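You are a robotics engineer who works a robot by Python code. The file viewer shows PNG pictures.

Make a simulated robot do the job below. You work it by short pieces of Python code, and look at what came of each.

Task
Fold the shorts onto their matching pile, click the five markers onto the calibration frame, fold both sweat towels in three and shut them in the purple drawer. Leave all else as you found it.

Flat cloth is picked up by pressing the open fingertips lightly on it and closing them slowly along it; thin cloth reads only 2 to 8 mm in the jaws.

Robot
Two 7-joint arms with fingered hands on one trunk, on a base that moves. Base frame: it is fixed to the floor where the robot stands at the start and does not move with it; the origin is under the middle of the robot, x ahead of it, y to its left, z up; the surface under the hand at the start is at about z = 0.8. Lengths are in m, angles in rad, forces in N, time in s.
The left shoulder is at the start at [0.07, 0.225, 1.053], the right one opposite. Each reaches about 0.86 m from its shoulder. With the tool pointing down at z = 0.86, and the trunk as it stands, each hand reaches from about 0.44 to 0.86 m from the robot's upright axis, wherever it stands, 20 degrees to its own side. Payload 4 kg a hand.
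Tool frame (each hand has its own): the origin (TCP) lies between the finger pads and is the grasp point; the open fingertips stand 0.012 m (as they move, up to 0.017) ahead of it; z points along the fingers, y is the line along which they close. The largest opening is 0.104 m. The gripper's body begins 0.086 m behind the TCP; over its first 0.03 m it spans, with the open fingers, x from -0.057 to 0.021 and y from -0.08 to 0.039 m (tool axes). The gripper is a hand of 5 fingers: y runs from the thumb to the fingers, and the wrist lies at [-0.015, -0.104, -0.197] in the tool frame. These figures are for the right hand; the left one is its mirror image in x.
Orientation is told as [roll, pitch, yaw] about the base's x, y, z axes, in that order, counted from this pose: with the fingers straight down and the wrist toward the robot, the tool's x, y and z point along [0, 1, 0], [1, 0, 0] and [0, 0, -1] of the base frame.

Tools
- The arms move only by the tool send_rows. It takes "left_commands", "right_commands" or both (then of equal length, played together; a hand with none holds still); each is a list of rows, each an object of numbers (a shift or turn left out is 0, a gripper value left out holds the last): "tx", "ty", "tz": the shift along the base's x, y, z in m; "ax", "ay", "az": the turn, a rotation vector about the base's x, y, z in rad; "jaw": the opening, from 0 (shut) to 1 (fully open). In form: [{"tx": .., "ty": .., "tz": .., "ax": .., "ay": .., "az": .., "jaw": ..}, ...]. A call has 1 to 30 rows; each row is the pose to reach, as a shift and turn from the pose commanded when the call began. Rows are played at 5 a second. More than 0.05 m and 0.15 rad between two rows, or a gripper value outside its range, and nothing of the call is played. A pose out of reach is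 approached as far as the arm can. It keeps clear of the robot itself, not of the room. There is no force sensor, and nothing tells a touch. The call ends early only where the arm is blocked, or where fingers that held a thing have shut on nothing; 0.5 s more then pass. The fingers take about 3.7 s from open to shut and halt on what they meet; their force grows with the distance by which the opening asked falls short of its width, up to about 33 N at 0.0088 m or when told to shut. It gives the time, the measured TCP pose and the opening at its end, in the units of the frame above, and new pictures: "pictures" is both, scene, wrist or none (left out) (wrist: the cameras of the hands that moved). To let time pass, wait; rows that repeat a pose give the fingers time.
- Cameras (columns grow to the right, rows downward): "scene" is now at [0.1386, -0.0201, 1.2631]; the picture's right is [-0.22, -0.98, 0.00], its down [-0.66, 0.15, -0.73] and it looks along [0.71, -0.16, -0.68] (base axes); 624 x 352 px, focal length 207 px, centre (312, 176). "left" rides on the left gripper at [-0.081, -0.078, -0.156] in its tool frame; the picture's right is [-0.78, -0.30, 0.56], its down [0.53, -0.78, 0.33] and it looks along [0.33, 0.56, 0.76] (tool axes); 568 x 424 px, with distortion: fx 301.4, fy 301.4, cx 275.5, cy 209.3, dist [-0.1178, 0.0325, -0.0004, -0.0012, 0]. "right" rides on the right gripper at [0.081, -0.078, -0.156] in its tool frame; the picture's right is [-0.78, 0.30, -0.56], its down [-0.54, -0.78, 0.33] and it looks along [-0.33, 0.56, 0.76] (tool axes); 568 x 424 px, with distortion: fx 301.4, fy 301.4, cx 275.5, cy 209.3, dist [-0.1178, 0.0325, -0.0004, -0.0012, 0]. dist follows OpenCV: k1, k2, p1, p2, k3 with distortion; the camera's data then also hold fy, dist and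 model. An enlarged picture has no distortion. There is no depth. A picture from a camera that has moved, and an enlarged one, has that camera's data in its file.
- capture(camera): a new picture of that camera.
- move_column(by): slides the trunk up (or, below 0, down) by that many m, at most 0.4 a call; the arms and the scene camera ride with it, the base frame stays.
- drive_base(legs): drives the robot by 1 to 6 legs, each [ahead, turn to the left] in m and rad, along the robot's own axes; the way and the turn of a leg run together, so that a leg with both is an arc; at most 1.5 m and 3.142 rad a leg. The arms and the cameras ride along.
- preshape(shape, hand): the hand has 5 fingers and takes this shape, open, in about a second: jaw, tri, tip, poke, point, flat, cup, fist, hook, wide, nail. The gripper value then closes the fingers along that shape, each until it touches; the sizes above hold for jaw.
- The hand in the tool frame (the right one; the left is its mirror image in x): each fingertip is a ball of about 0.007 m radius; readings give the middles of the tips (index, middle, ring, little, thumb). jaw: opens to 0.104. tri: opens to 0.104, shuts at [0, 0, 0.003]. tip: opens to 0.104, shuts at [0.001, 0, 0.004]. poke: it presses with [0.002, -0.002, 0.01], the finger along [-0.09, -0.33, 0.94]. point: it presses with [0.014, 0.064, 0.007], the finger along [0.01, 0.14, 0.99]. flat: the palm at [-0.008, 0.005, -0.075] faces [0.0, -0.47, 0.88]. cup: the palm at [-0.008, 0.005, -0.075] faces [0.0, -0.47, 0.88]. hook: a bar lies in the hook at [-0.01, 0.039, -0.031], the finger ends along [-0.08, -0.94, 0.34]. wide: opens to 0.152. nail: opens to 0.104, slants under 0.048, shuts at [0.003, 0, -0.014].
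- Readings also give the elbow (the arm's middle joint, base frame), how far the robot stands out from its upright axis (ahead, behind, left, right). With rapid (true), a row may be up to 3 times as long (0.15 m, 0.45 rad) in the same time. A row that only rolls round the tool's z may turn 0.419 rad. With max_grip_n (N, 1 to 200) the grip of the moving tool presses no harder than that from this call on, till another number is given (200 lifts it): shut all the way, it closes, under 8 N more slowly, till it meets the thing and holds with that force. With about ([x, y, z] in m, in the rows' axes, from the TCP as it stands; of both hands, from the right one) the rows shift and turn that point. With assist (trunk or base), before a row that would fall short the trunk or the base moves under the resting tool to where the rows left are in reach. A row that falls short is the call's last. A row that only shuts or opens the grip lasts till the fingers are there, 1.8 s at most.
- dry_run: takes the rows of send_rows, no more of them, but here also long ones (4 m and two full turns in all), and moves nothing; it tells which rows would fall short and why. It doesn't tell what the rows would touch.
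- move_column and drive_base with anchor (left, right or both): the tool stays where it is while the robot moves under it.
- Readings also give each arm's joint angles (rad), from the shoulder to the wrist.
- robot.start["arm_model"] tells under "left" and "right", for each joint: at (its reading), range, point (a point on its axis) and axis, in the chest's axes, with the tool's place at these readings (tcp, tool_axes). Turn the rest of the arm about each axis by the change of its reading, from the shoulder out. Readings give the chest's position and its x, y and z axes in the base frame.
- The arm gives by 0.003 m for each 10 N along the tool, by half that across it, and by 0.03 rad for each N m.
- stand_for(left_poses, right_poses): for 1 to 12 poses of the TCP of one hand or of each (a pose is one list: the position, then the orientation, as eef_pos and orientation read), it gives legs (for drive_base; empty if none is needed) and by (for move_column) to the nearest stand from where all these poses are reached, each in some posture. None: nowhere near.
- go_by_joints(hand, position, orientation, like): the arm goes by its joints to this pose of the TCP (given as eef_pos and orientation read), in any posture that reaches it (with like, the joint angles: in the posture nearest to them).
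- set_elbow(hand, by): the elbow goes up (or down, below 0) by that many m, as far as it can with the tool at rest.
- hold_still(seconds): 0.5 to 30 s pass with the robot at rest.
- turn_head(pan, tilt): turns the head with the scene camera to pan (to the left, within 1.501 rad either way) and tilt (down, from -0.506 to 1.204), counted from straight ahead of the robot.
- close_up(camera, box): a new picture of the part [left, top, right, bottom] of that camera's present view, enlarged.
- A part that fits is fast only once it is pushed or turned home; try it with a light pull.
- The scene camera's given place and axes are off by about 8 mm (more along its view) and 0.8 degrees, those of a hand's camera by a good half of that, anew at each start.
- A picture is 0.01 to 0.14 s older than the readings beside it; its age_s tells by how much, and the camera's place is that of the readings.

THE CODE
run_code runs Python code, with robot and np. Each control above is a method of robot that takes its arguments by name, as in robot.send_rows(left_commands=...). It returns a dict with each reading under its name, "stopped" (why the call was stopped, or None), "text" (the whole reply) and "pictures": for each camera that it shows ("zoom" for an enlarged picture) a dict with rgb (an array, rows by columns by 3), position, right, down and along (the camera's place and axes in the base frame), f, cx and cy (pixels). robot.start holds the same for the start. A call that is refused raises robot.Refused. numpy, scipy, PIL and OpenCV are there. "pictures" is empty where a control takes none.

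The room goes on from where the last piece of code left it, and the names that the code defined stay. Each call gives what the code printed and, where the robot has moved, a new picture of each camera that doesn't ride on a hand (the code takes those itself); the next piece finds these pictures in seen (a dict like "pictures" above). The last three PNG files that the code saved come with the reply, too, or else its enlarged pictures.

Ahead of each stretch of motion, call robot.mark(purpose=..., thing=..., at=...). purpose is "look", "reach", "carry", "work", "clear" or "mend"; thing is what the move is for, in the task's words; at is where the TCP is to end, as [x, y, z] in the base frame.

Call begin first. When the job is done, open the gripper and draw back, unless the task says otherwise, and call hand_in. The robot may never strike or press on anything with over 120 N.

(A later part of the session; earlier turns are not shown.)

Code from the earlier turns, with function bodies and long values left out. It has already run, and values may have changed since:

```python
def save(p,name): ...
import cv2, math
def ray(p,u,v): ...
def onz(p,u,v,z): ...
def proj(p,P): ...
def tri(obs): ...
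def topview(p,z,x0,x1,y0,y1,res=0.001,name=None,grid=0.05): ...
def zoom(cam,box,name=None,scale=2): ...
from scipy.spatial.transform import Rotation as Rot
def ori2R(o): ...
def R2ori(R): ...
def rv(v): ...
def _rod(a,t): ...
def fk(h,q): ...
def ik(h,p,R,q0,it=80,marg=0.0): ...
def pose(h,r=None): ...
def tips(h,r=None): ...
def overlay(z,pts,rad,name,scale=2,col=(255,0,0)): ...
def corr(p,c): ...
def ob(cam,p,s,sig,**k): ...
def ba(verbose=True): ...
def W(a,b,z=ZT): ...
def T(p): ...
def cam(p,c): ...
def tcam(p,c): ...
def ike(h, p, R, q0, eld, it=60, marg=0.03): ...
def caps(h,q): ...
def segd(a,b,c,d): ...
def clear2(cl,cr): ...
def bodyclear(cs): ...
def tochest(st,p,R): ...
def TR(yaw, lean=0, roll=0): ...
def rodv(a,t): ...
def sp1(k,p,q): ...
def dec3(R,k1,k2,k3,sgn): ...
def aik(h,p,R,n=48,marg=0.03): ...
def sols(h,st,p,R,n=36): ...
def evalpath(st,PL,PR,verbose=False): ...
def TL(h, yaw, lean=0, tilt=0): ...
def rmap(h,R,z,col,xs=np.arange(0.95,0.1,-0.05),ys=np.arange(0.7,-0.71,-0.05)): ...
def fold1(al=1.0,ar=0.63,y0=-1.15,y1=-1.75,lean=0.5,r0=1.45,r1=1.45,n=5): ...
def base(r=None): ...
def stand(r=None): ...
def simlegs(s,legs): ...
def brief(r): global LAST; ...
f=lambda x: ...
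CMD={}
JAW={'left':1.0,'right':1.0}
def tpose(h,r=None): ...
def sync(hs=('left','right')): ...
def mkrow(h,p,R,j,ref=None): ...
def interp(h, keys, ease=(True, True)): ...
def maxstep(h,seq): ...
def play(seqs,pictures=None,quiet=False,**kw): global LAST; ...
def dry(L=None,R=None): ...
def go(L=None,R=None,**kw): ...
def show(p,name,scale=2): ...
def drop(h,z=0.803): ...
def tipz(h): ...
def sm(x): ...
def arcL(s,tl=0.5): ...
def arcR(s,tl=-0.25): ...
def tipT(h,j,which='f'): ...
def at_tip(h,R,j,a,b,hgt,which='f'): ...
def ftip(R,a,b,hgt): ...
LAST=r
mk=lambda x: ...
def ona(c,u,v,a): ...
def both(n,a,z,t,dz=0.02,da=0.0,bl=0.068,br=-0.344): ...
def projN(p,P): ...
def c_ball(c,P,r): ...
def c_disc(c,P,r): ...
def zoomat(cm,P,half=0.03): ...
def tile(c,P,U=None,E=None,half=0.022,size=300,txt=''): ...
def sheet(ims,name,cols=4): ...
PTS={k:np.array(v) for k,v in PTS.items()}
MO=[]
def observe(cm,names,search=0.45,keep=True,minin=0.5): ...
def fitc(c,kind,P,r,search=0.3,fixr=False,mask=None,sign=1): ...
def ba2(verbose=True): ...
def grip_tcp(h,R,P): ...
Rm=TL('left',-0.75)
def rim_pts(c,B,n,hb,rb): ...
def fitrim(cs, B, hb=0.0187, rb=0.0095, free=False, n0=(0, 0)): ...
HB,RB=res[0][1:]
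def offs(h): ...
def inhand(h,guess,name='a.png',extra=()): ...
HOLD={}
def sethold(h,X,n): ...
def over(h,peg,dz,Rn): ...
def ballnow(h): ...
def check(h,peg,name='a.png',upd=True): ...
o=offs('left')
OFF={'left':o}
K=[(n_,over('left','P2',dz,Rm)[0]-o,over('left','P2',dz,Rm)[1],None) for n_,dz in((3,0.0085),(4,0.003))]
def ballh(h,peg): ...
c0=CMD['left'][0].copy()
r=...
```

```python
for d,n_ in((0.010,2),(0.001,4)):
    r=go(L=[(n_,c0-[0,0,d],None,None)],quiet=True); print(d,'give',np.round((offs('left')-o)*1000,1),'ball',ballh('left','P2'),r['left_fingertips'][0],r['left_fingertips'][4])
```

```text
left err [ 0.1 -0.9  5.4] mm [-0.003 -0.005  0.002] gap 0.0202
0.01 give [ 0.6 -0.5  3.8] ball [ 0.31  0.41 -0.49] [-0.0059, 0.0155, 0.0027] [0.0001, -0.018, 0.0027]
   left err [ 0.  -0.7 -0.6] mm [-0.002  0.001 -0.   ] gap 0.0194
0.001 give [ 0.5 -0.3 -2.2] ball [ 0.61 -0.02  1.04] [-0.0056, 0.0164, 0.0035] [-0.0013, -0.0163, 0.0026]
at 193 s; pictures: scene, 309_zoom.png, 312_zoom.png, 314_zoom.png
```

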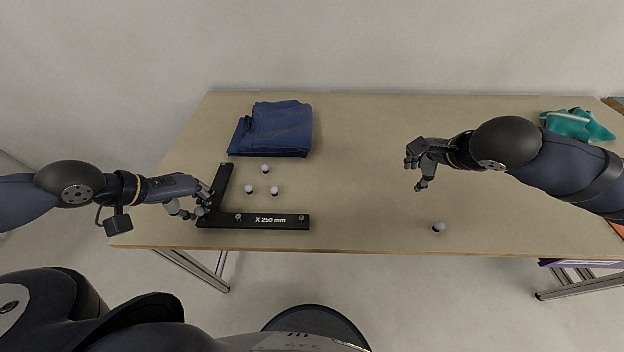

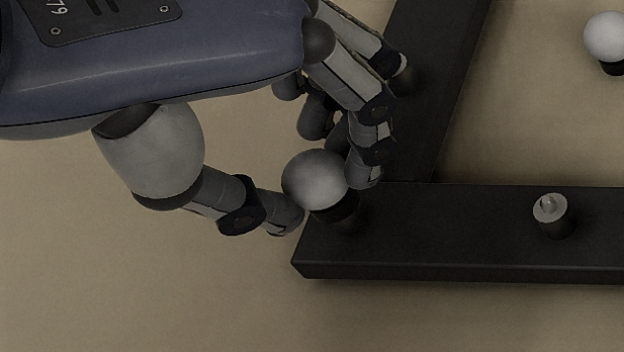

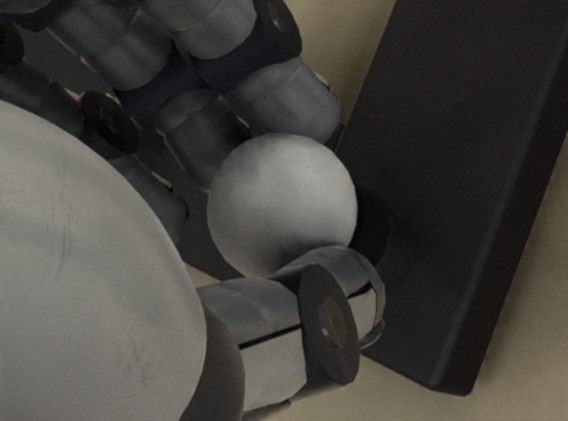

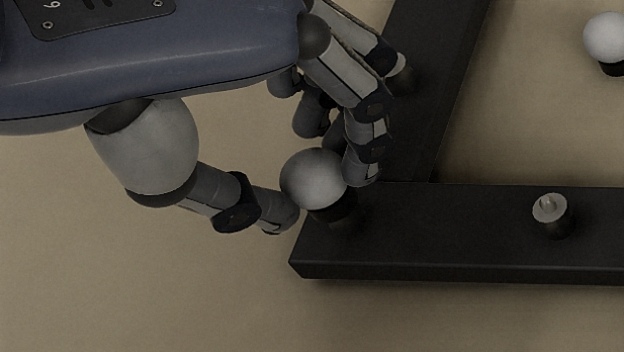

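```python
robot.mark(purpose='clear',thing='marker',at=W(*(c0+[0,0,0.04])).tolist())
r=go(L=[(2,c0-[0,0,0.0043],None,None),(4,None,None,0.38)],quiet=True)
def to_marker(h,m,R,dz=0.05):
    g=grip_tcp(h,R,PTS[m])-OFF[h]; c=CMD[h][0]
    robot.mark(purpose='reach',thing='marker',at=W(*g).tolist())
    K=[(3,np.r_[c[:2],0.895],None,None),(7,g+[0,0,dz],R,0.38)]
    return go(**{'L' if h=='left' else 'R':K},quiet=True)
r=to_marker('left','m1',Rm)
old=dict(PTS); n0=len(MO)
MO[:]=[o_ for o_ in MO if o_[2][0]=='m']
sheet(observe('left',['m1','m3','P1','P3','P4'])+observe('scene',['P0','P1','P3','P4']),'a.png',5)
print('ball on P2',ballh('left','P2'))
```

```text
left err [-0.2  0.1  1.5] mm [-0.003  0.001  0.002] gap 0.0371
   left err [-0.2 -0.5  1.1] mm [-0.005  0.002 -0.   ] gap 0.0374
left m1 [-0.5  0.  -0.5] r 12.54 q 1.00 
left m3 [-0.5 -0.4 -0.3] r 12.53 q 1.00 
left P3 [-1.1  0.2 -1. ] r 7.07 q 1.00 
left P4 [-0.9 -0.9 -0.6] r 7.04 q 0.85 
scene P0 [-0.4 -0.2 -0.3] r 7.23 q 0.24 REJECT
scene P1 [-0.1  0.2 -0.1] r 7.00 q 0.94 
scene P3 [-0.3  0.5 -0.2] r 6.98 q 1.00 
scene P4 [-0.4  0.4 -0.3] r 6.99 q 1.00 
Traceback (most recent call last):
  File "code71", line 5, in ballh
    c=tcam(zoomat(cm,g,0.035),cm); P,rr,q,E,U=fitc(c,'ball',g,0.0125,0.3,fixr=True); O.append((c,*projN(c,P)))
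  File "code8", line 7, in tcam
    q=cam(p,c)
  File "code8", line 5, in cam
    def cam(p,c): return corr(p,CAL[c])
                         ~~~~^^^^^^^^^^
  File "code7", line 4, in corr
    Rc=np.array([p['right'],p['down'],p['along']]).T
                 ~^^^^^^^^^
TypeError: 'NoneType' object is not subscriptable
at 197 s; pictures: scene, a.png
```

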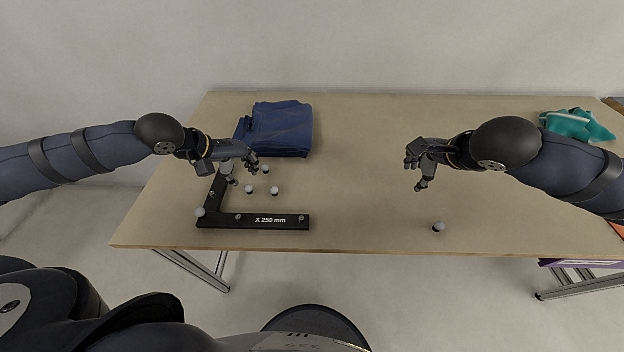

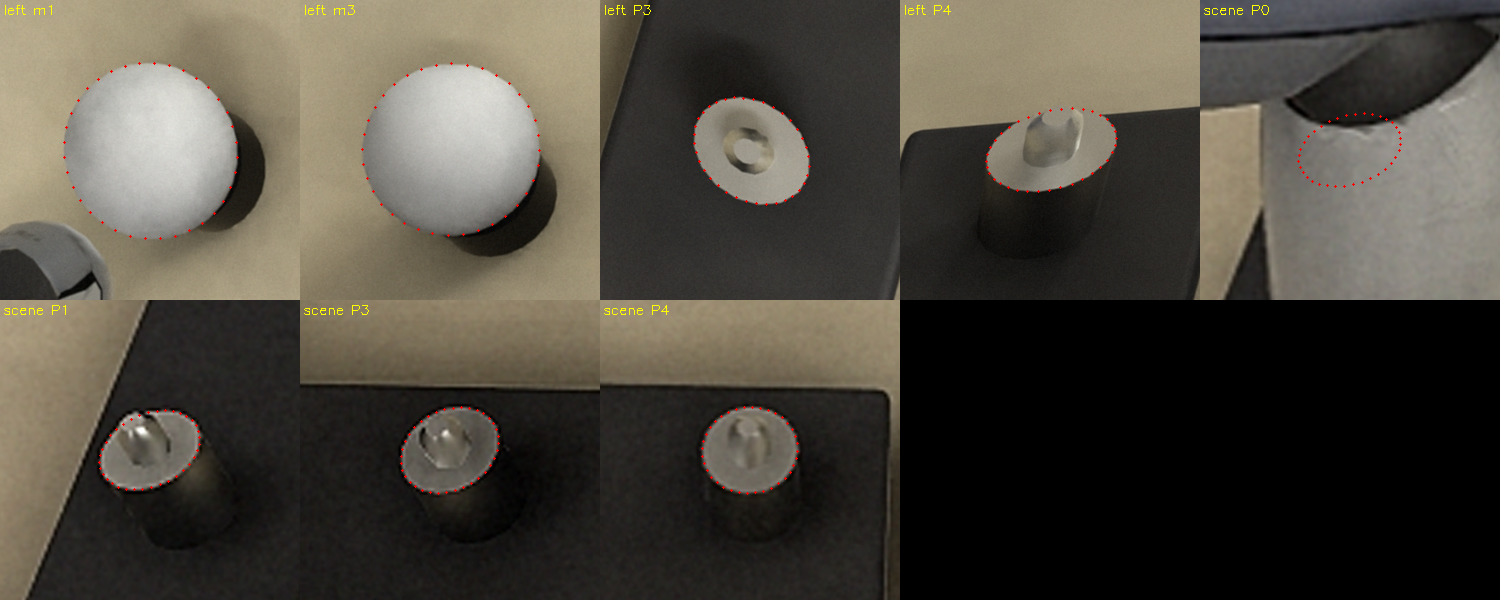

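```python
def G1(h,K,**kw): return go(**{'L' if h=='left' else 'R':K},**kw)
def pick(h,m,R,peg,Rp=None):
    Rp=R if Rp is None else Rp
    OFF[h]=offs(h); g=grip_tcp(h,R,PTS[m])-OFF[h]
    G1(h,[(6,g,None,None)],quiet=True)
    r=G1(h,[(5,None,None,0.0),(3,None,None,None)],max_grip_n=10,quiet=True)
    assert r[h+'_finger_gap']>0.015
    X,n=inhand(h,PTS[m]+[0,0,0.001],'b.png'); sethold(h,X,np.array([0,0,1.])); OFF[h]=offs(h)
    p,R2=over(h,peg,0.012,Rp); p=p-OFF[h]; c=CMD[h][0]; D=np.linalg.norm((p-c)[:2])
    robot.mark(purpose='carry',thing='marker',at=W(*(p-[0,0,0.012])).tolist())
    u=(p-c)/D; u[2]=0
    G1(h,[(4,c+0.006*u+[0,0,0.055],None,None),(int(5+D/0.03),p-0.006*u+[0,0,0.018],R2,None),(4,p,None,None)])
    return check(h,peg)
X,n=pick('left','m1',Rm,'P1')
```

```text
left err [-0.5 -0.5  1. ] mm [-0.005  0.002 -0.   ] gap 0.0374
   left err [-0.3 -0.2  1.3] mm [-0.005  0.002 -0.   ] gap 0.023
left ball [0.6422 0.0513 0.8205] q 0.83
scene ball [0.6425 0.0509 0.8205] q 0.76
tri [0.6431 0.0513 0.8193] [0.0001, 0.0001]
axis [-0.0083  0.0288  0.9996] [26, 34]
Traceback (most recent call last):
  File "code74", line 15, in <module>
    X,n=pick('left','m1',Rm,'P1')
        ~~~~^^^^^^^^^^^^^^^^^^^^^
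  File "code74", line 9, in pick
    X,n=inhand(h,PTS[m]+[0,0,0.001],'b.png'); sethold(h,X,np.array([0,0,1.])); OFF[h]=offs(h)
    ^^^
ValueError: too many values to unpack (expected 2)
at 201 s; pictures: scene, b.png
```

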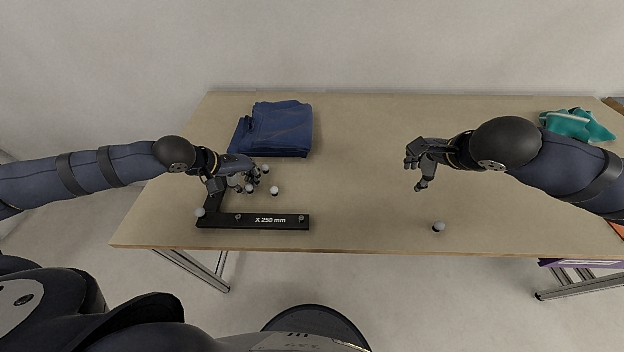

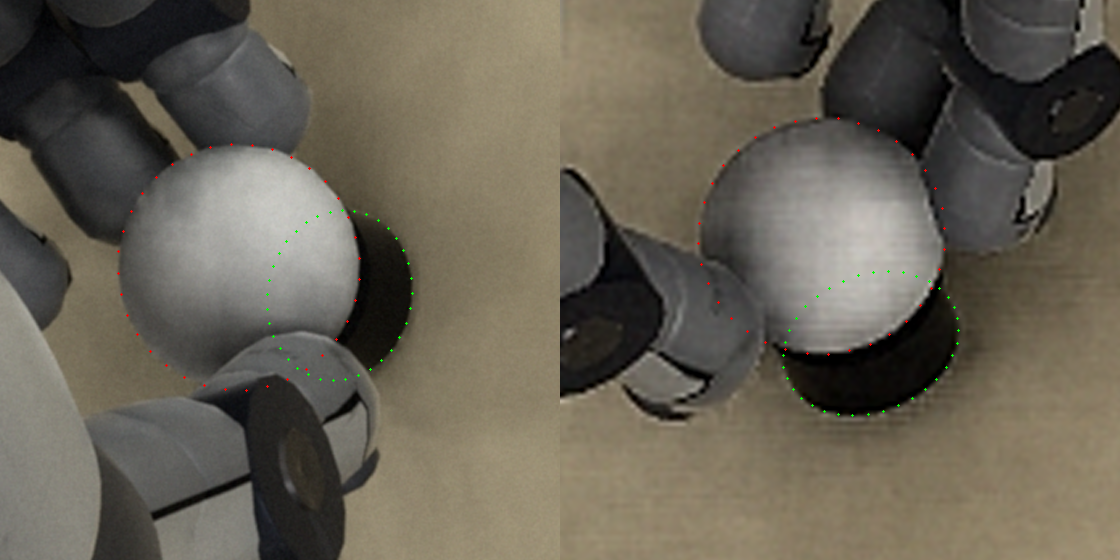

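```python
def grip(h,m,R):
    OFF[h]=offs(h); g=grip_tcp(h,R,PTS[m])-OFF[h]
    G1(h,[(6,g,None,None)],quiet=True)
    r=G1(h,[(5,None,None,0.0),(3,None,None,None)],max_grip_n=10,quiet=True)
    assert r[h+'_finger_gap']>0.015
def carry(h,m,peg,Rp):
    X,n,_=inhand(h,PTS[m]+[0,0,0.001],'b.png'); sethold(h,X,np.array([0,0,1.])); OFF[h]=offs(h)
    p,R2=over(h,peg,0.012,Rp); p=p-OFF[h]; c=CMD[h][0]; D=np.linalg.norm((p-c)[:2])
    robot.mark(purpose='carry',thing='marker',at=W(*(p-[0,0,0.012])).tolist())
    u=(p-c)/D; u[2]=0
    G1(h,[(4,c+0.006*u+[0,0,0.055],None,None),(int(5+D/0.03),p-0.006*u+[0,0,0.018],R2,None),(4,p,None,None)])
    return check(h,peg)
X,n=carry('left','m1','P1',Rm)
```

```text
left ball [0.6422 0.0513 0.8205] q 0.86
scene ball [0.6424 0.0509 0.8205] q 0.71
tri [0.6431 0.0513 0.8194] [0.0001, 0.0001]
axis [-0.0083  0.0285  0.9996] [26, 34]
hold (array([0.0027, 0.003 , 0.0047]), array([-0.005,  0.002, -1.   ]))
t 205.2 stop None base [ 0.1632 -0.1309 -0.172 ] col 0.057
 left [0.6071 0.1428 0.8719] ori [-0.005 -0.003 -0.75 ] gap 0.0230 elbow [0.29 0.4  1.13] q [ 1.23  1.75 -1.42  2.26  1.56 -0.74 -0.09]
 right [ 0.6127 -0.3779  0.9196] ori [0.002 0.002 0.002] gap 0.0511 elbow [ 0.35 -0.66  1.07] q [ 1.37  0.96 -1.31  2.25  0.96 -1.41  1.1 ]
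left joints allow a turn about the tool's z of: [3.316, -2.443]
   left err [-0.6  0.2  1.3] mm [-0.001 -0.001 -0.   ] gap 0.023
left ball [-0.1  0.1 -0.1] q 0.86; scene ball [-0.1  0.1 -0.1] q 0.72; 
ball - peg [-0.39  0.54 11.89] [0.0, 0.0] axis [-0.0007  0.0007  1.    ] -> [-0.008   0.0256  0.9996] [23, 33] foot [-0.23  0.03 11.9 ]
hold (array([0.0027, 0.0028, 0.0047]), array([ 0.0083, -0.0203, -0.9998]))
at 205 s; pictures: scene, b.png, a.png
```

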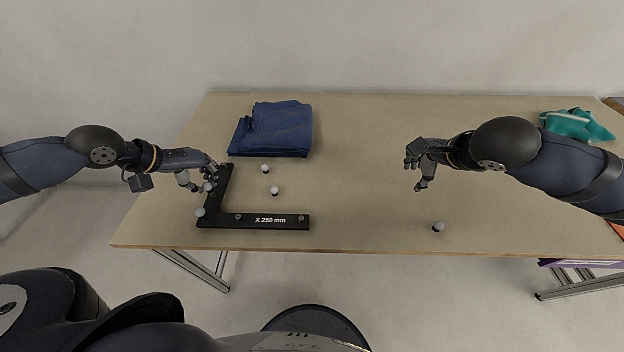

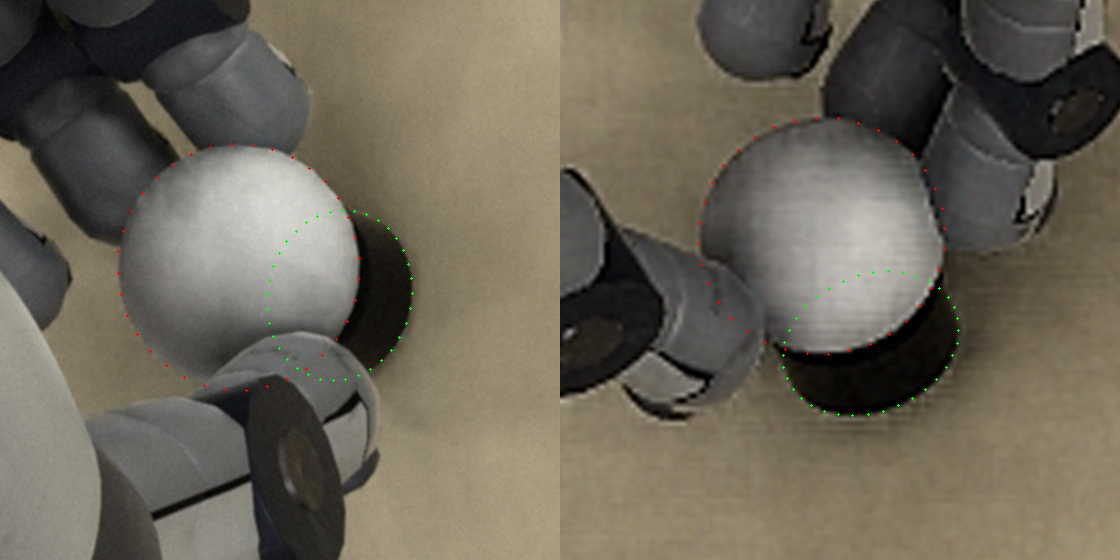

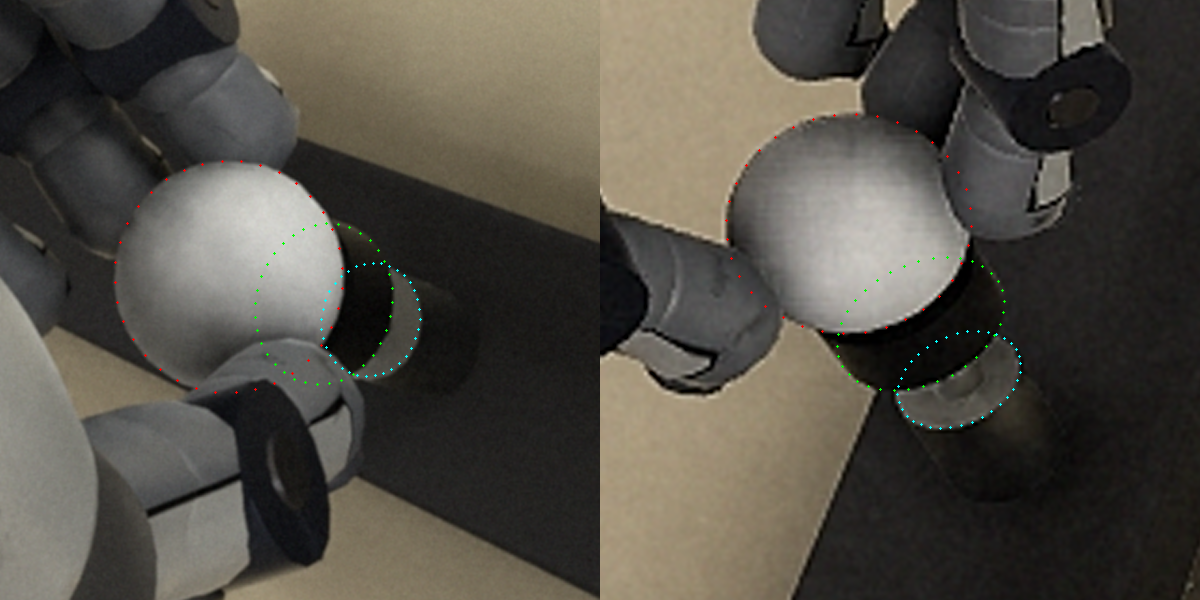

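```python
def seat(h,peg,Rp,press=-0.007,pull=0.0008):
    o=offs(h); OFF[h]=o; P=lambda dz:over(h,peg,dz,Rp)[0]-o; R2=over(h,peg,0,Rp)[1]
    robot.mark(purpose='work',thing='marker',at=W(*P(0)).tolist())
    G1(h,[(2,P(0.0085),R2,None),(3,P(0.003),None,None)],quiet=True); gv=(offs(h)-o)*1000; b=ballh(h,peg); print('entered: give',np.round(gv,1),'ball',b)
    assert gv[2]<1.0 and b[2]<4.2,'resistance'
    G1(h,[(6,P(press),None,None)],quiet=True); gv=(offs(h)-o)*1000; print('pressed: give',np.round(gv,1),'ball',ballh(h,peg))
    G1(h,[(4,P(pull),None,None)],quiet=True); gv=(offs(h)-o)*1000; b=ballh(h,peg); print('pulled: give',np.round(gv,1),'ball',b)
    return P(pull)+[0,0,(gv[2]-b[2])/1000],gv,b
neutral,gv,b=seat('left','P1',Rm)
X,n=check('left','P1',upd=False)
```

```text
left err [-0.1  0.2  0.9] mm [ 0.001  0.003 -0.   ] gap 0.023
entered: give [ 0.5 -0.  -0.4] ball [ 0.17 -0.2   3.06]
   left err [-0.5 -0.2  4.8] mm [ 0.001 -0.003 -0.   ] gap 0.0209
pressed: give [ 0.1 -0.4  3.5] ball [ 0.01  0.25 -0.2 ]
   left err [-0.5  0.1 -1.2] mm [ 0.     0.005 -0.   ] gap 0.0212
pulled: give [ 0.1 -0.1 -2.5] ball [0.05 0.08 0.12]
left ball [0.9 0.3 0.7] q 0.86; scene ball [0.9 0.9 0.7] q 0.75; 
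ball - peg [0.09 0.02 0.14] [0.0, 0.0] axis [ 0.005  -0.0001  1.    ] -> [ 0.0196 -0.0141  0.9997] [22, 30] foot [-0.3   0.3   0.15]
at 209 s; pictures: scene, a.png
```

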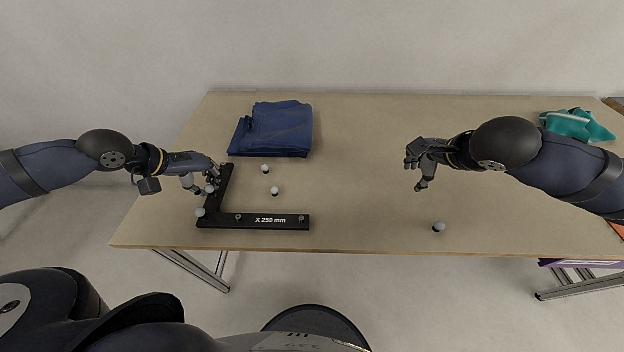

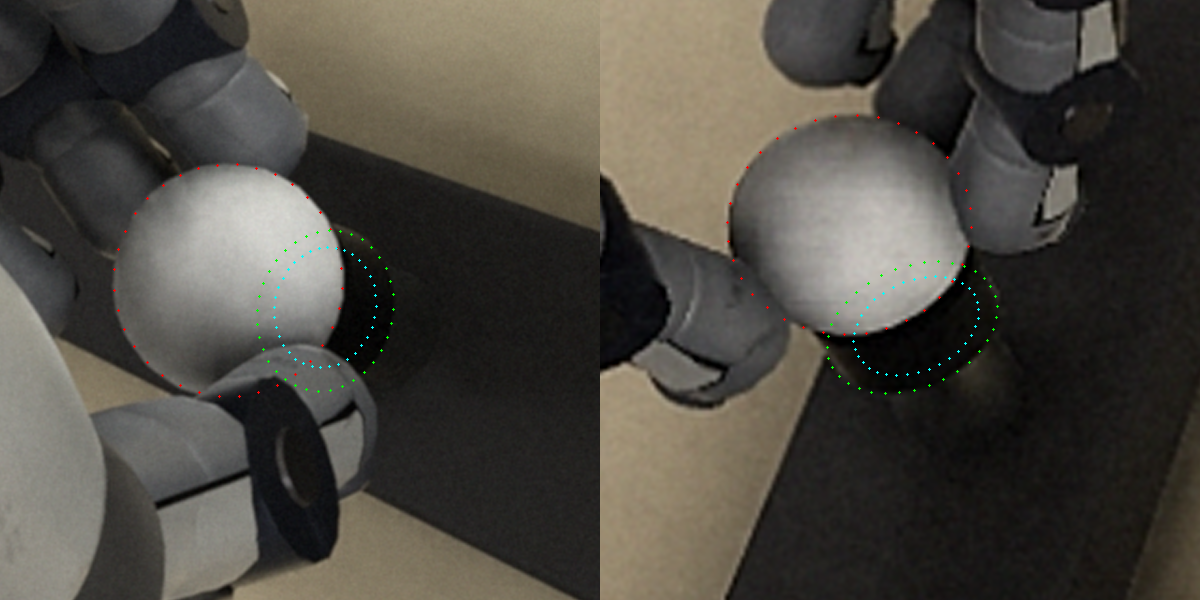

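```python
def letgo(h,neutral):
    robot.mark(purpose='clear',thing='marker',at=W(*(neutral+[0,0,0.04])).tolist())
    G1(h,[(1,neutral,None,None),(4,None,None,0.38)],quiet=True)
letgo('left',neutral)
r=to_marker('left','m3',Rm)
observe('left',['m3','P4'],keep=False);observe('scene',['m3','P3','P4'],keep=False)
grip('left','m3',Rm)
X,n=carry('left','m3','P3',Rm)
```

```text
left err [-0.   0.1  1.4] mm [ 0.001  0.    -0.   ] gap 0.0392
   left err [-0.1 -0.2  1. ] mm [-0.004 -0.001 -0.   ] gap 0.0392
left m3 [-0.8  0.3 -0.7] r 12.56 q 1.00 
left P4 [-1.4 -0.5 -1.1] r 7.07 q 1.00 
scene m3 [-0.1  0.  -0.1] r 12.44 q 1.00 
scene P3 [0.1 0.4 0.1] r 6.97 q 1.00 
scene P4 [-0.4  0.4 -0.3] r 6.98 q 1.00 
   left err [ 0.3 -0.4  1.4] mm [-0.005 -0.002 -0.002] gap 0.0392
   left err [ 0.1 -0.2  1.5] mm [-0.004 -0.001 -0.002] gap 0.0202
left ball [ 0.6374 -0.0244  0.8205] q 0.78
scene ball [ 0.6379 -0.0249  0.8207] q 0.76
tri [ 0.64   -0.0242  0.8174] [0.0002, 0.0002]
axis [-0.0142  0.0245  0.9996] [27, 34]
hold (array([0.0036, 0.004 , 0.0069]), array([-0.002,  0.003, -1.   ]))
t 220.0 stop None base [ 0.1633 -0.1309 -0.172 ] col 0.056
 left [0.5733 0.0249 0.8898] ori [-0.007 -0.    -0.75 ] gap 0.0202 elbow [0.38 0.39 1.1 ] q [ 1.22  1.48 -1.31  2.51  1.16 -0.97  0.55]
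 right [ 0.613  -0.3781  0.9194] ori [0.003 0.004 0.002] gap 0.0511 elbow [ 0.35 -0.66  1.07] q [ 1.37  0.96 -1.31  2.25  0.97 -1.41  1.1 ]
left hand out of reach, approached as far as the arm can: row 10 (row 10: joint 4 at its end (1 is at the shoulder); short by 0.01 m and 0.0 rad) left joints allow a turn about the tool's z of: [3.84, 0.0]
   left err [ 37.4 -27.4  17.1] mm [-0.002  0.006 -0.   ] gap 0.0202
left ball [-0.4  0.1 -0.3] q 0.81; scene ball [0.  0.4 0. ] q 0.75; 
ball - peg [ 36.48 -27.11  28.14] [0.0003, 0.0003] axis [0.0056 0.0016 1.    ] -> [-0.0199  0.0073  0.9998] [27, 34] foot [ 36.88 -27.26  28.14]
hold (array([0.0032, 0.0034, 0.0063]), array([-0.0152, -0.0195, -0.9997]))
at 220 s; pictures: scene, b.png, a.png
```

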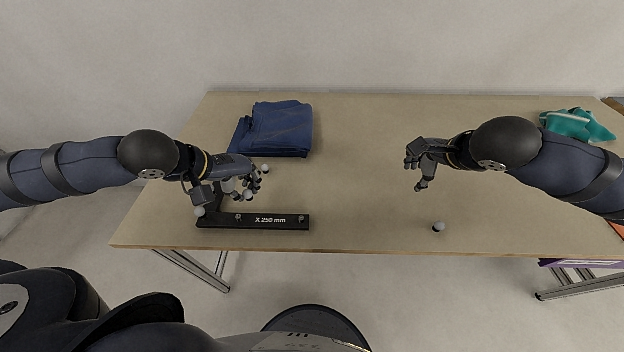

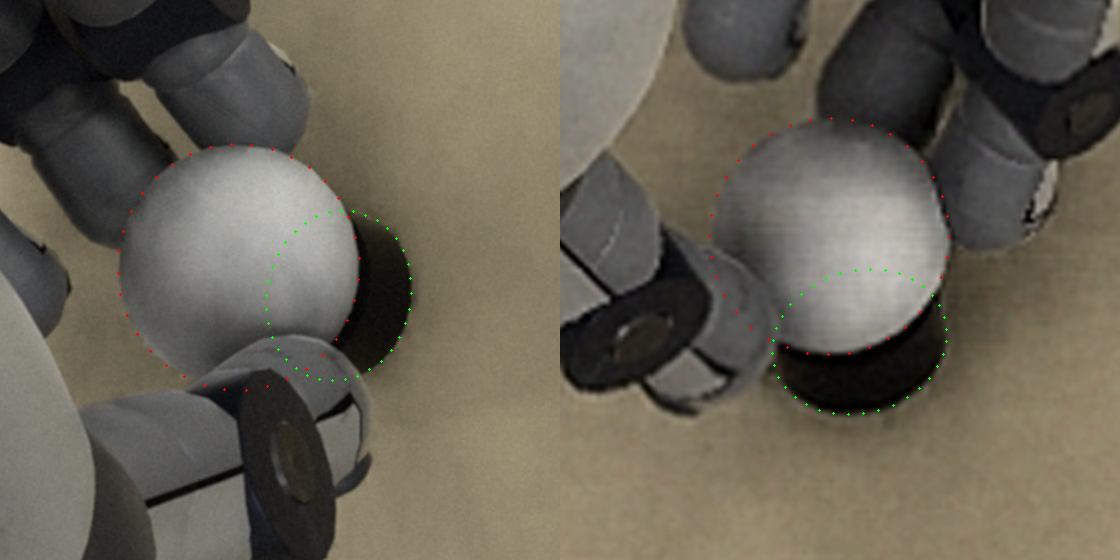

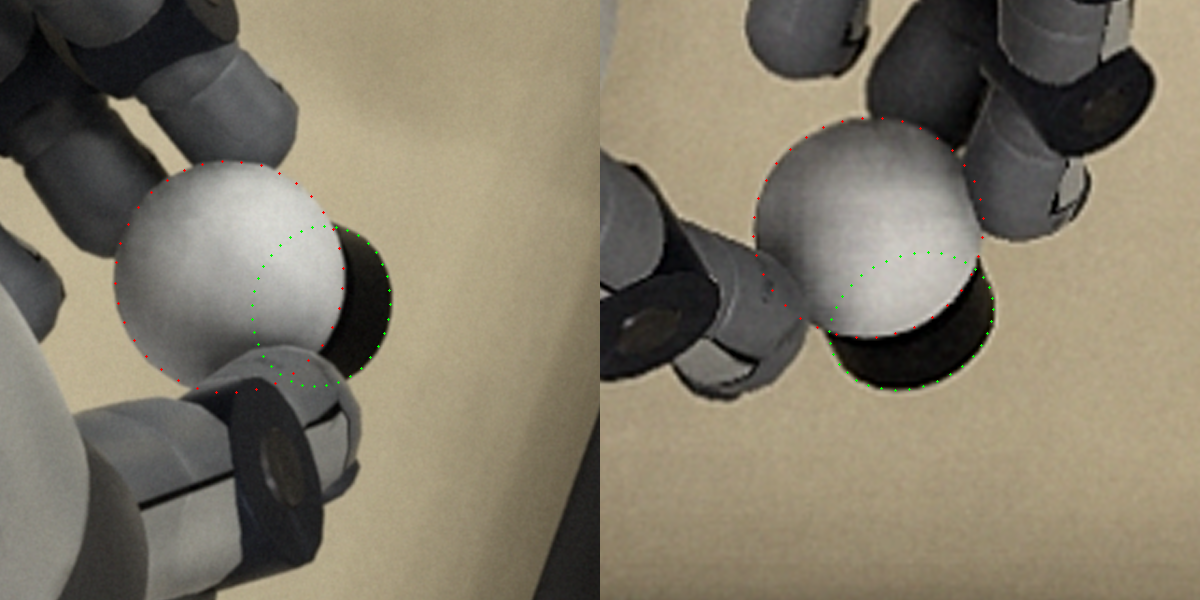

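```python
_play=play
def play(seqs,pictures=None,quiet=False,**kw):
    global LAST
    n=max(len(s) for s in seqs.values())
    for h in seqs:
        seqs[h]=list(seqs[h])+[seqs[h][-1]]*(n-len(seqs[h]))
        d,a=maxstep(h,seqs[h]); k=3 if kw.get('rapid') else 1
        assert d<0.0499*k and a<0.1499*k,(h,d,a)
    nc=math.ceil(n/30); cuts=np.round(np.linspace(0,n,nc+1)).astype(int)
    for i,j_ in zip(cuts,cuts[1:]):
        args={h+'_commands':[mkrow(h,*s) for s in seqs[h][i:j_]] for h in seqs}
        if not kw.get('assist'):
            try: t=robot.dry_run(**{k:[{a:b for a,b in row.items() if a!='jaw'} for row in v] for k,v in args.items()})['text']
            except robot.Refused as e: t='every row is in reach'; print('dry run refused',e)
            if 'every row is in reach' not in t: print(t); raise RuntimeError('not in reach; nothing of this part was played')
        if pictures and j_>=n: args['pictures']=pictures
        r=robot.send_rows(**args,**kw); LAST=r
        for h in seqs:
            e=seqs[h][j_-1]; CMD[h]=(np.array(e[0]),e[1]); JAW[h]=e[2] if e[2] is not None else JAW[h]
        if r['stopped'] or 'out of reach' in r['text']:
            print('STOPPED',r['stopped']); brief(r); sync(seqs.keys()); raise RuntimeError('stopped')
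    if not quiet: brief(r)
    for h in seqs:
        p,R=tpose(h); print('  ',h,'err',np.round((p-CMD[h][0])*1000,1),'mm',np.round(Rot.from_matrix(R@CMD[h][1].T).as_rotvec(),3),'gap',r[h+'_finger_gap'])
    return r
sync(['left']); HOLD['left']=(np.array([0.003,0.003,0.005]),HOLD['left'][1])
R3=TL('left',-1.5); p,R2=over('left','P3',0.014,R3)
robot.mark(purpose='carry',thing='marker',at=W(*(p-[0,0,0.014])).tolist())
r=go(L=[(4,(0.572,0.04,0.89),TL('left',-1.15),None),(5,p+[0.004,0,0.01],R2,None),(2,p,None,None)])
X,n=check('left','P3')
```

```text
t 222.6 stop None base [ 0.1633 -0.1309 -0.172 ] col 0.056
 left [0.5381 0.0547 0.8743] ori [-0.016  0.023 -1.497] gap 0.0194 elbow [0.35 0.4  1.1 ] q [ 1.16  1.56 -1.3   2.33  1.86 -0.97 -0.68]
 right [ 0.6127 -0.3779  0.9196] ori [0.002 0.002 0.002] gap 0.0511 elbow [ 0.35 -0.66  1.07] q [ 1.37  0.96 -1.31  2.25  0.97 -1.41  1.1 ]
left joints allow a turn about the tool's z of: [3.142, -0.524]
   left err [-0.3  0.  -0.1] mm [0.003 0.001 0.003] gap 0.0194
left ball [-0.3  1.2 -0.9] q 0.82; scene ball [-0.1  1.  -0.1] q 0.78; 
ball - peg [-0.36  1.29 13.24] [0.0003, 0.0003] axis [ 0.001  -0.0034  1.    ] -> [ 0.0079 -0.0026  1.    ] [20, 19] foot [-0.51  1.34 13.24]
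hold (array([0.003 , 0.0018, 0.0056]), array([-0.0083, -0.0198, -0.9998]))
at 223 s; pictures: scene, a.png
```

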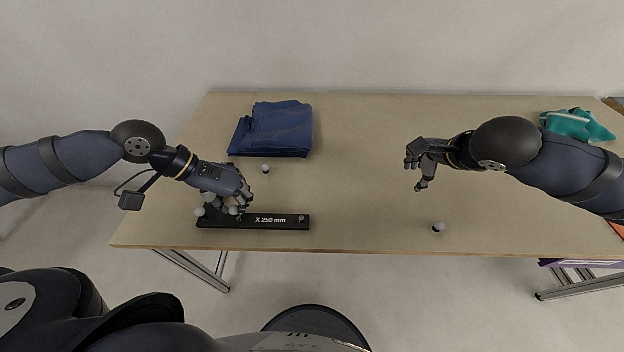

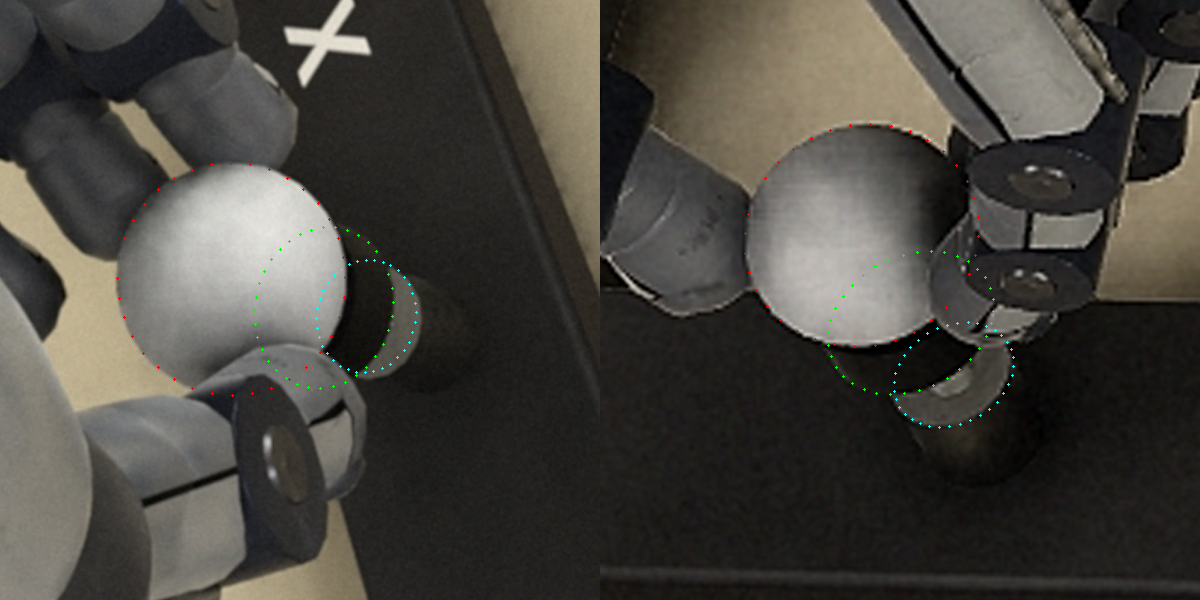

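```python
def check(h,peg,name='a.png',upd=True):
    g=ballnow(h); cs=[];Bs=[];ims=[];Ds=[]
    for cm in(h,'scene'):
        c=tcam(zoomat(cm,g-[0,0,0.012],0.045),cm)
        ce=projN(c,PTS[peg]); dn=ce-projN(c,g); dn/=np.linalg.norm(dn)
        Q,_,q2,_,_=fitc(c,'disc',PTS[peg],0.00703,0.25,fixr=True,mask=lambda E:((E-ce)@dn>-0.1*np.linalg.norm(E-ce,axis=1))*1.0)
        if q2>0.25 and upd: c=dict(c); c['position']=c['position']-(Q-PTS[peg])
        P,rr,q,E,U=fitc(c,'ball',g,0.0125,0.25,fixr=True); cs.append(c);Bs.append(P)
        Ds.append((U,projN(c,c_disc(c,PTS[peg],0.007)))); print(cm,'post',np.round((Q-PTS[peg])*1000,1),'q %.2f'%q2,'ball',np.round((P-g)*1000,1),'q %.2f'%q,end='; ')
    A=np.eye(3)*0.03;b=0.03*g
    for c,P in zip(cs,Bs):
        o,d=ray(c,*projN(c,P)); M=np.eye(3)-np.outer(d,d); A=A+M; b=b+M@o
    X=np.linalg.solve(A,b); n=tpose(h)[1]@HOLD[h][1]
    (n2,_,_),cnt,Us=fitrim(cs,Bs,HB,RB,n0=n[:2])
    print('\nball - peg',np.round((X-PTS[peg]-[0,0,HB])*1000,2),'axis',n,'->',n2,cnt,'foot',np.round((X-HB*n2-PTS[peg])*1000,2))
    for c,P,U,D in zip(cs,Bs,Us,Ds): ims.append(tile(c,P-[0,0,0.015],[(D[0],(255,0,0)),(U,(0,255,0)),(D[1],(0,255,255))],half=0.035,size=600))
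    sheet(ims,name,2)
    if upd: sethold(h,X,n2)
    return X,n2
X,n=check('left','P3')
assert np.linalg.norm((X-PTS['P3'])[:2])<0.003
neutral,gv,b=seat('left','P3',R3,pull=-0.0003)
```

```text
left post [-0.2  0.7 -0.5] q 0.49 ball [-0.  -0.7  0.4] q 0.79; scene post [0.1 0.4 0.1] q 0.51 ball [ 0.1 -0.4  0.1] q 0.78; 
ball - peg [-0.47  0.67 13.74] axis [ 0.0079 -0.0026  1.    ] -> [ 0.0072 -0.0003  1.    ] [20, 21] foot [-0.62  0.67 13.74]
hold (array([0.0028, 0.0024, 0.0051]), array([-0.0088, -0.0222, -0.9997]))
   left err [-0.1  0.   0.1] mm [ 0.001 -0.002 -0.006] gap 0.0176
entered: give [ 0.1 -0.   0.3] ball [0.26 0.64 2.4 ]
   left err [-0.2 -0.2  4.3] mm [-0.003 -0.006 -0.006] gap 0.0191
pressed: give [ 0.1 -0.3  4.5] ball [ 0.22  0.4  -0.66]
   left err [-0.1  0.  -0.9] mm [ 0.001  0.    -0.008] gap 0.0184
pulled: give [ 0.1 -0.  -0.7] ball [ 0.21  0.46 -0.51]
at 226 s; pictures: scene, a.png
```

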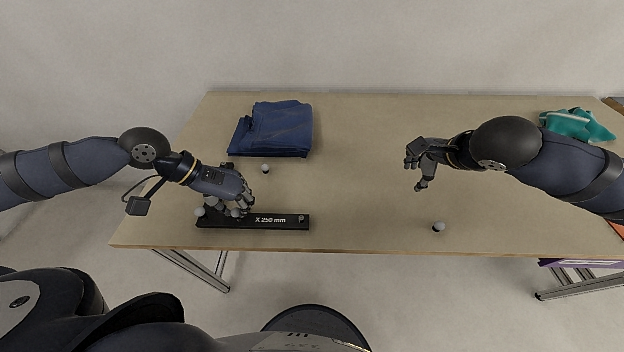

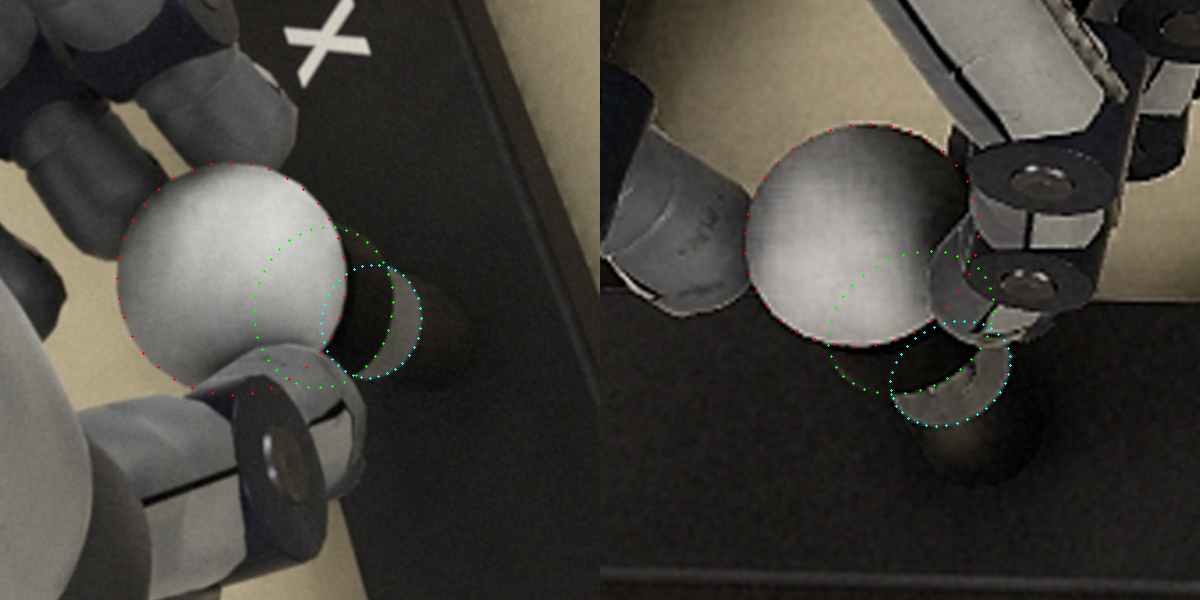

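```python
c=CMD['left'][0].copy(); r=go(L=[(2,c+[0,0,0.0014],None,None)],quiet=True); gv=(offs('left')-OFF['left'])*1000; b2=ballh('left','P3'); print(gv,b2)
assert gv[2]<-1.1 and b2[2]-b[2]<0.8
letgo('left',c-[0,0,0.0006])
R4=TL('left',-1.75)
r=to_marker('left','m2',R4)
ims=observe('left',['m2','P0'],keep=False)+observe('scene',['m2','P0','P4'],keep=False); sheet(ims,'a.png',5)
show(robot.capture(camera='left')['pictures']['left'],'b.png')
```

```text
left err [ 0.   0.3 -1.8] mm [ 0.001  0.    -0.008] gap 0.018
[ 0.277   0.2045 -1.6364] [ 0.29  0.49 -0.57]
   left err [0.1 0.3 0.1] mm [ 0.001 -0.002 -0.006] gap 0.0389
   left err [-0.  -0.3 -0.4] mm [ 0.     0.    -0.002] gap 0.0389
left m2 [-1.2 -0.8  0.2] r 12.50 q 1.00 
scene m2 [-0.1 -0.2 -0.1] r 12.41 q 1.00 
scene P0 [ 0.2 -0.8  0.2] r 6.90 q 0.82 
scene P4 [-0.4  0.3 -0.3] r 6.98 q 1.00
at 232 s; pictures: scene, a.png, b.png
```

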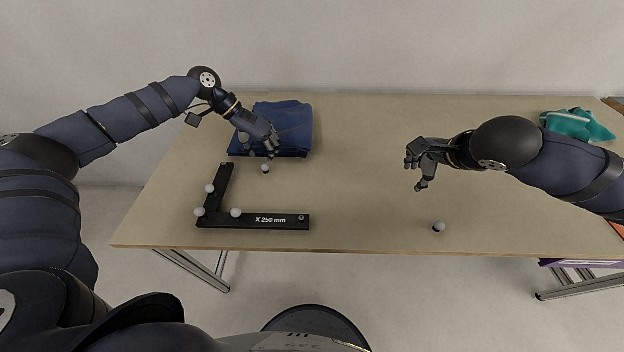

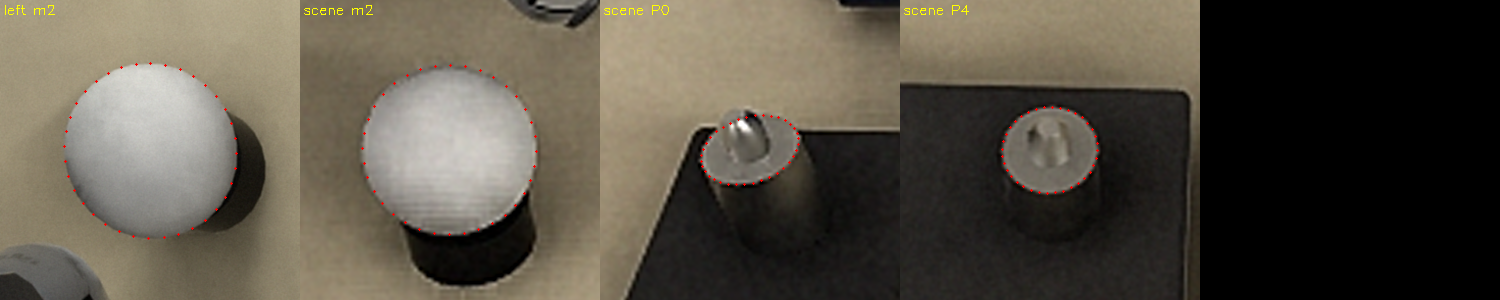

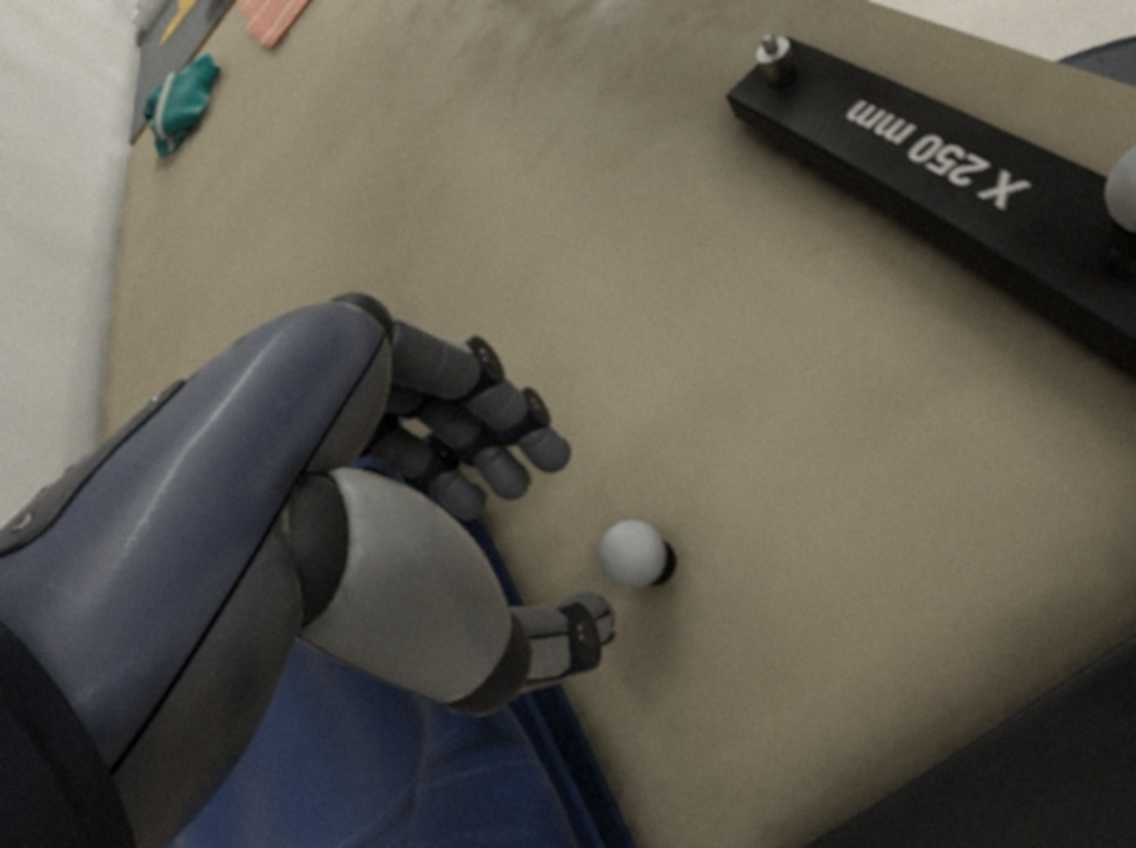

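```python
PTS['m2']=PTS['m2']+[-0.001,-0.0007,0]; PTS['P0']=PTS['P0']+[0.0002,-0.0006,0.0003]
grip('left','m2',R4)
R5=TL('left',-1.05)
X,n=carry('left','m2','P0',R5)
```

```text
left err [-0.7 -0.1 -0.5] mm [0. 0. 0.] gap 0.0389
   left err [-0.5 -0.1 -0. ] mm [-0.    -0.002  0.   ] gap 0.0216
left ball [0.7205 0.0156 0.8204] q 0.81
scene ball [0.7211 0.0152 0.8198] q 0.72
tri [0.7208 0.0152 0.82  ] [0.0001, 0.0001]
axis [-0.0262  0.0013  0.9997] [24, 29]
hold (array([0.0032, 0.0025, 0.0041]), array([ 0.002, -0.   , -1.   ]))
t 240.3 stop None base [ 0.1632 -0.1309 -0.172 ] col 0.057
 left [0.7184 0.1427 0.8714] ori [ 0.005 -0.004 -1.057] gap 0.0209 elbow [0.4  0.38 1.09] q [ 1.21  1.4  -1.29  1.76  1.87 -0.96 -0.66]
 right [ 0.6127 -0.3777  0.9197] ori [0.002 0.002 0.002] gap 0.0511 elbow [ 0.35 -0.66  1.07] q [ 1.37  0.96 -1.31  2.25  0.96 -1.41  1.1 ]
left joints allow a turn about the tool's z of: [2.618, -3.142]
   left err [0.2 0.1 0. ] mm [-0.002 -0.005 -0.007] gap 0.0209
left post [ 0.1 -0.3  0.2] q 0.50 ball [-0.3 -0.1 -0.2] q 0.81; scene post [ 0.1 -0.1  0.1] q 0.50 ball [-0.4 -0.5 -0.3] q 0.69; 
ball - peg [ 0.78 -0.06 11.34] axis [-0.0046  0.002   1.    ] -> [-0.0253 -0.0112  0.9996] [22, 34] foot [ 1.29  0.17 11.35]
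hold (array([0.0031, 0.0027, 0.0048]), array([-0.0226,  0.0013, -0.9997]))
at 240 s; pictures: scene, b.png, a.png
```

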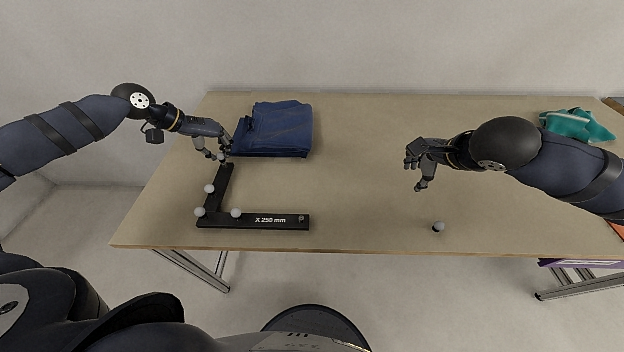

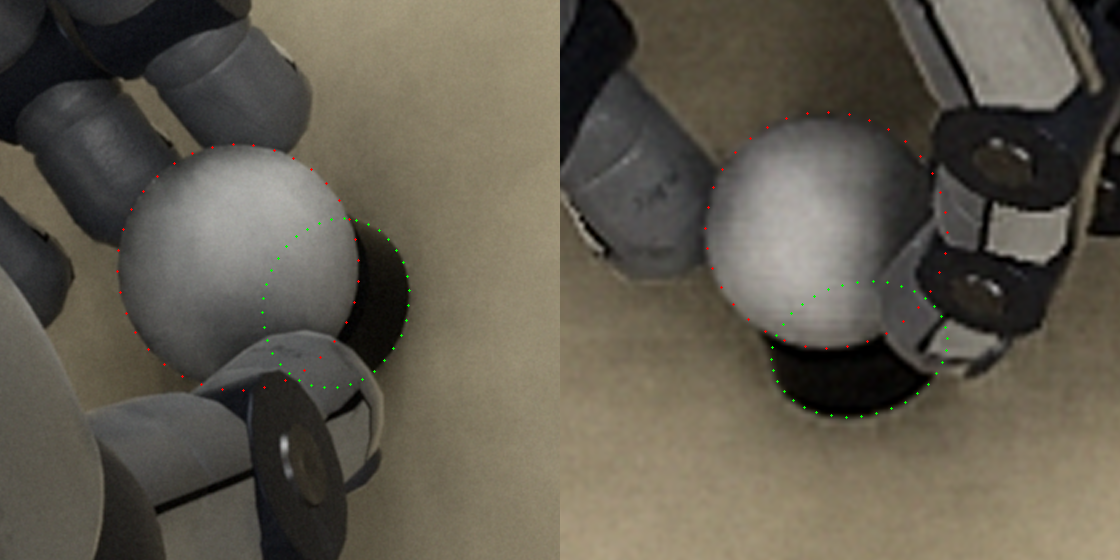

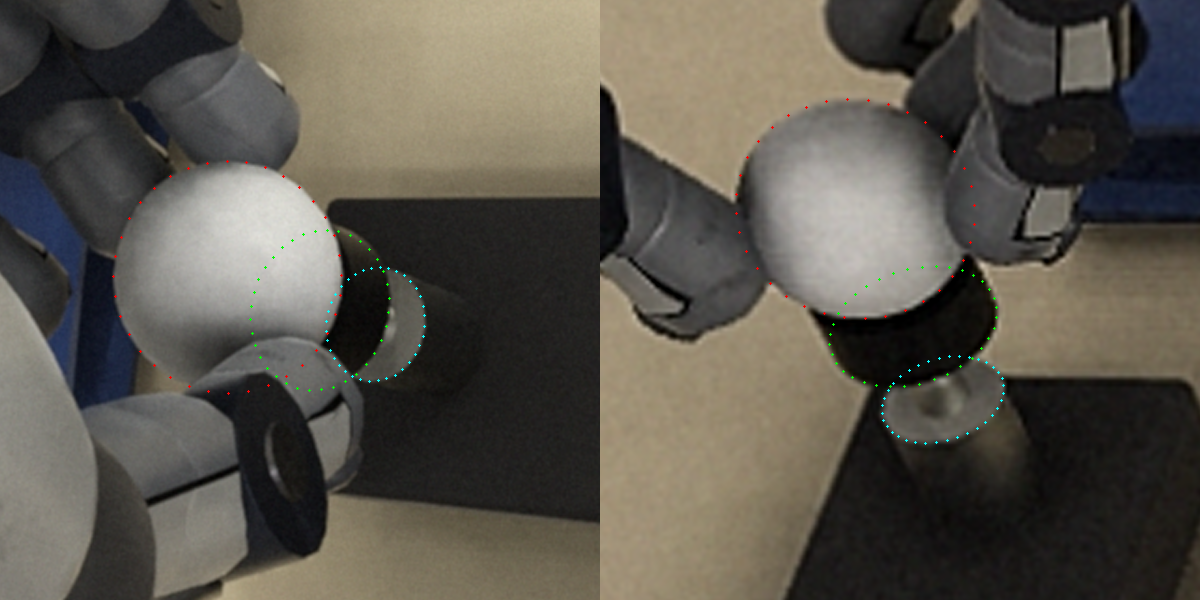

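```python
import inspect
neutral,gv,b=seat('left','P0',R5,pull=0.0005)
print(neutral,gv,b)
```

```text
left err [-0.1  0.5 -0.4] mm [-0.002 -0.003  0.001] gap 0.0209
entered: give [-0.4  0.4 -0.4] ball [-0.54  0.06  3.05]
   left err [ 0.3 -0.3  5.3] mm [-0.005 -0.009  0.003] gap 0.0209
pressed: give [ 0.  -0.3  5.3] ball [-0.07 -0.42  0.27]
   left err [ 0.2 -0.1 -0.9] mm [-0.002 -0.003  0.001] gap 0.0205
pulled: give [-0.  -0.1 -0.9] ball [-0.3  -0.41  0.57]
[0.7175 0.1427 0.8591] [-0.0431 -0.1399 -0.9484] [-0.3  -0.41  0.57]
at 244 s; pictures: scene, 475_zoom.png, 479_zoom.png, 481_zoom.png
```

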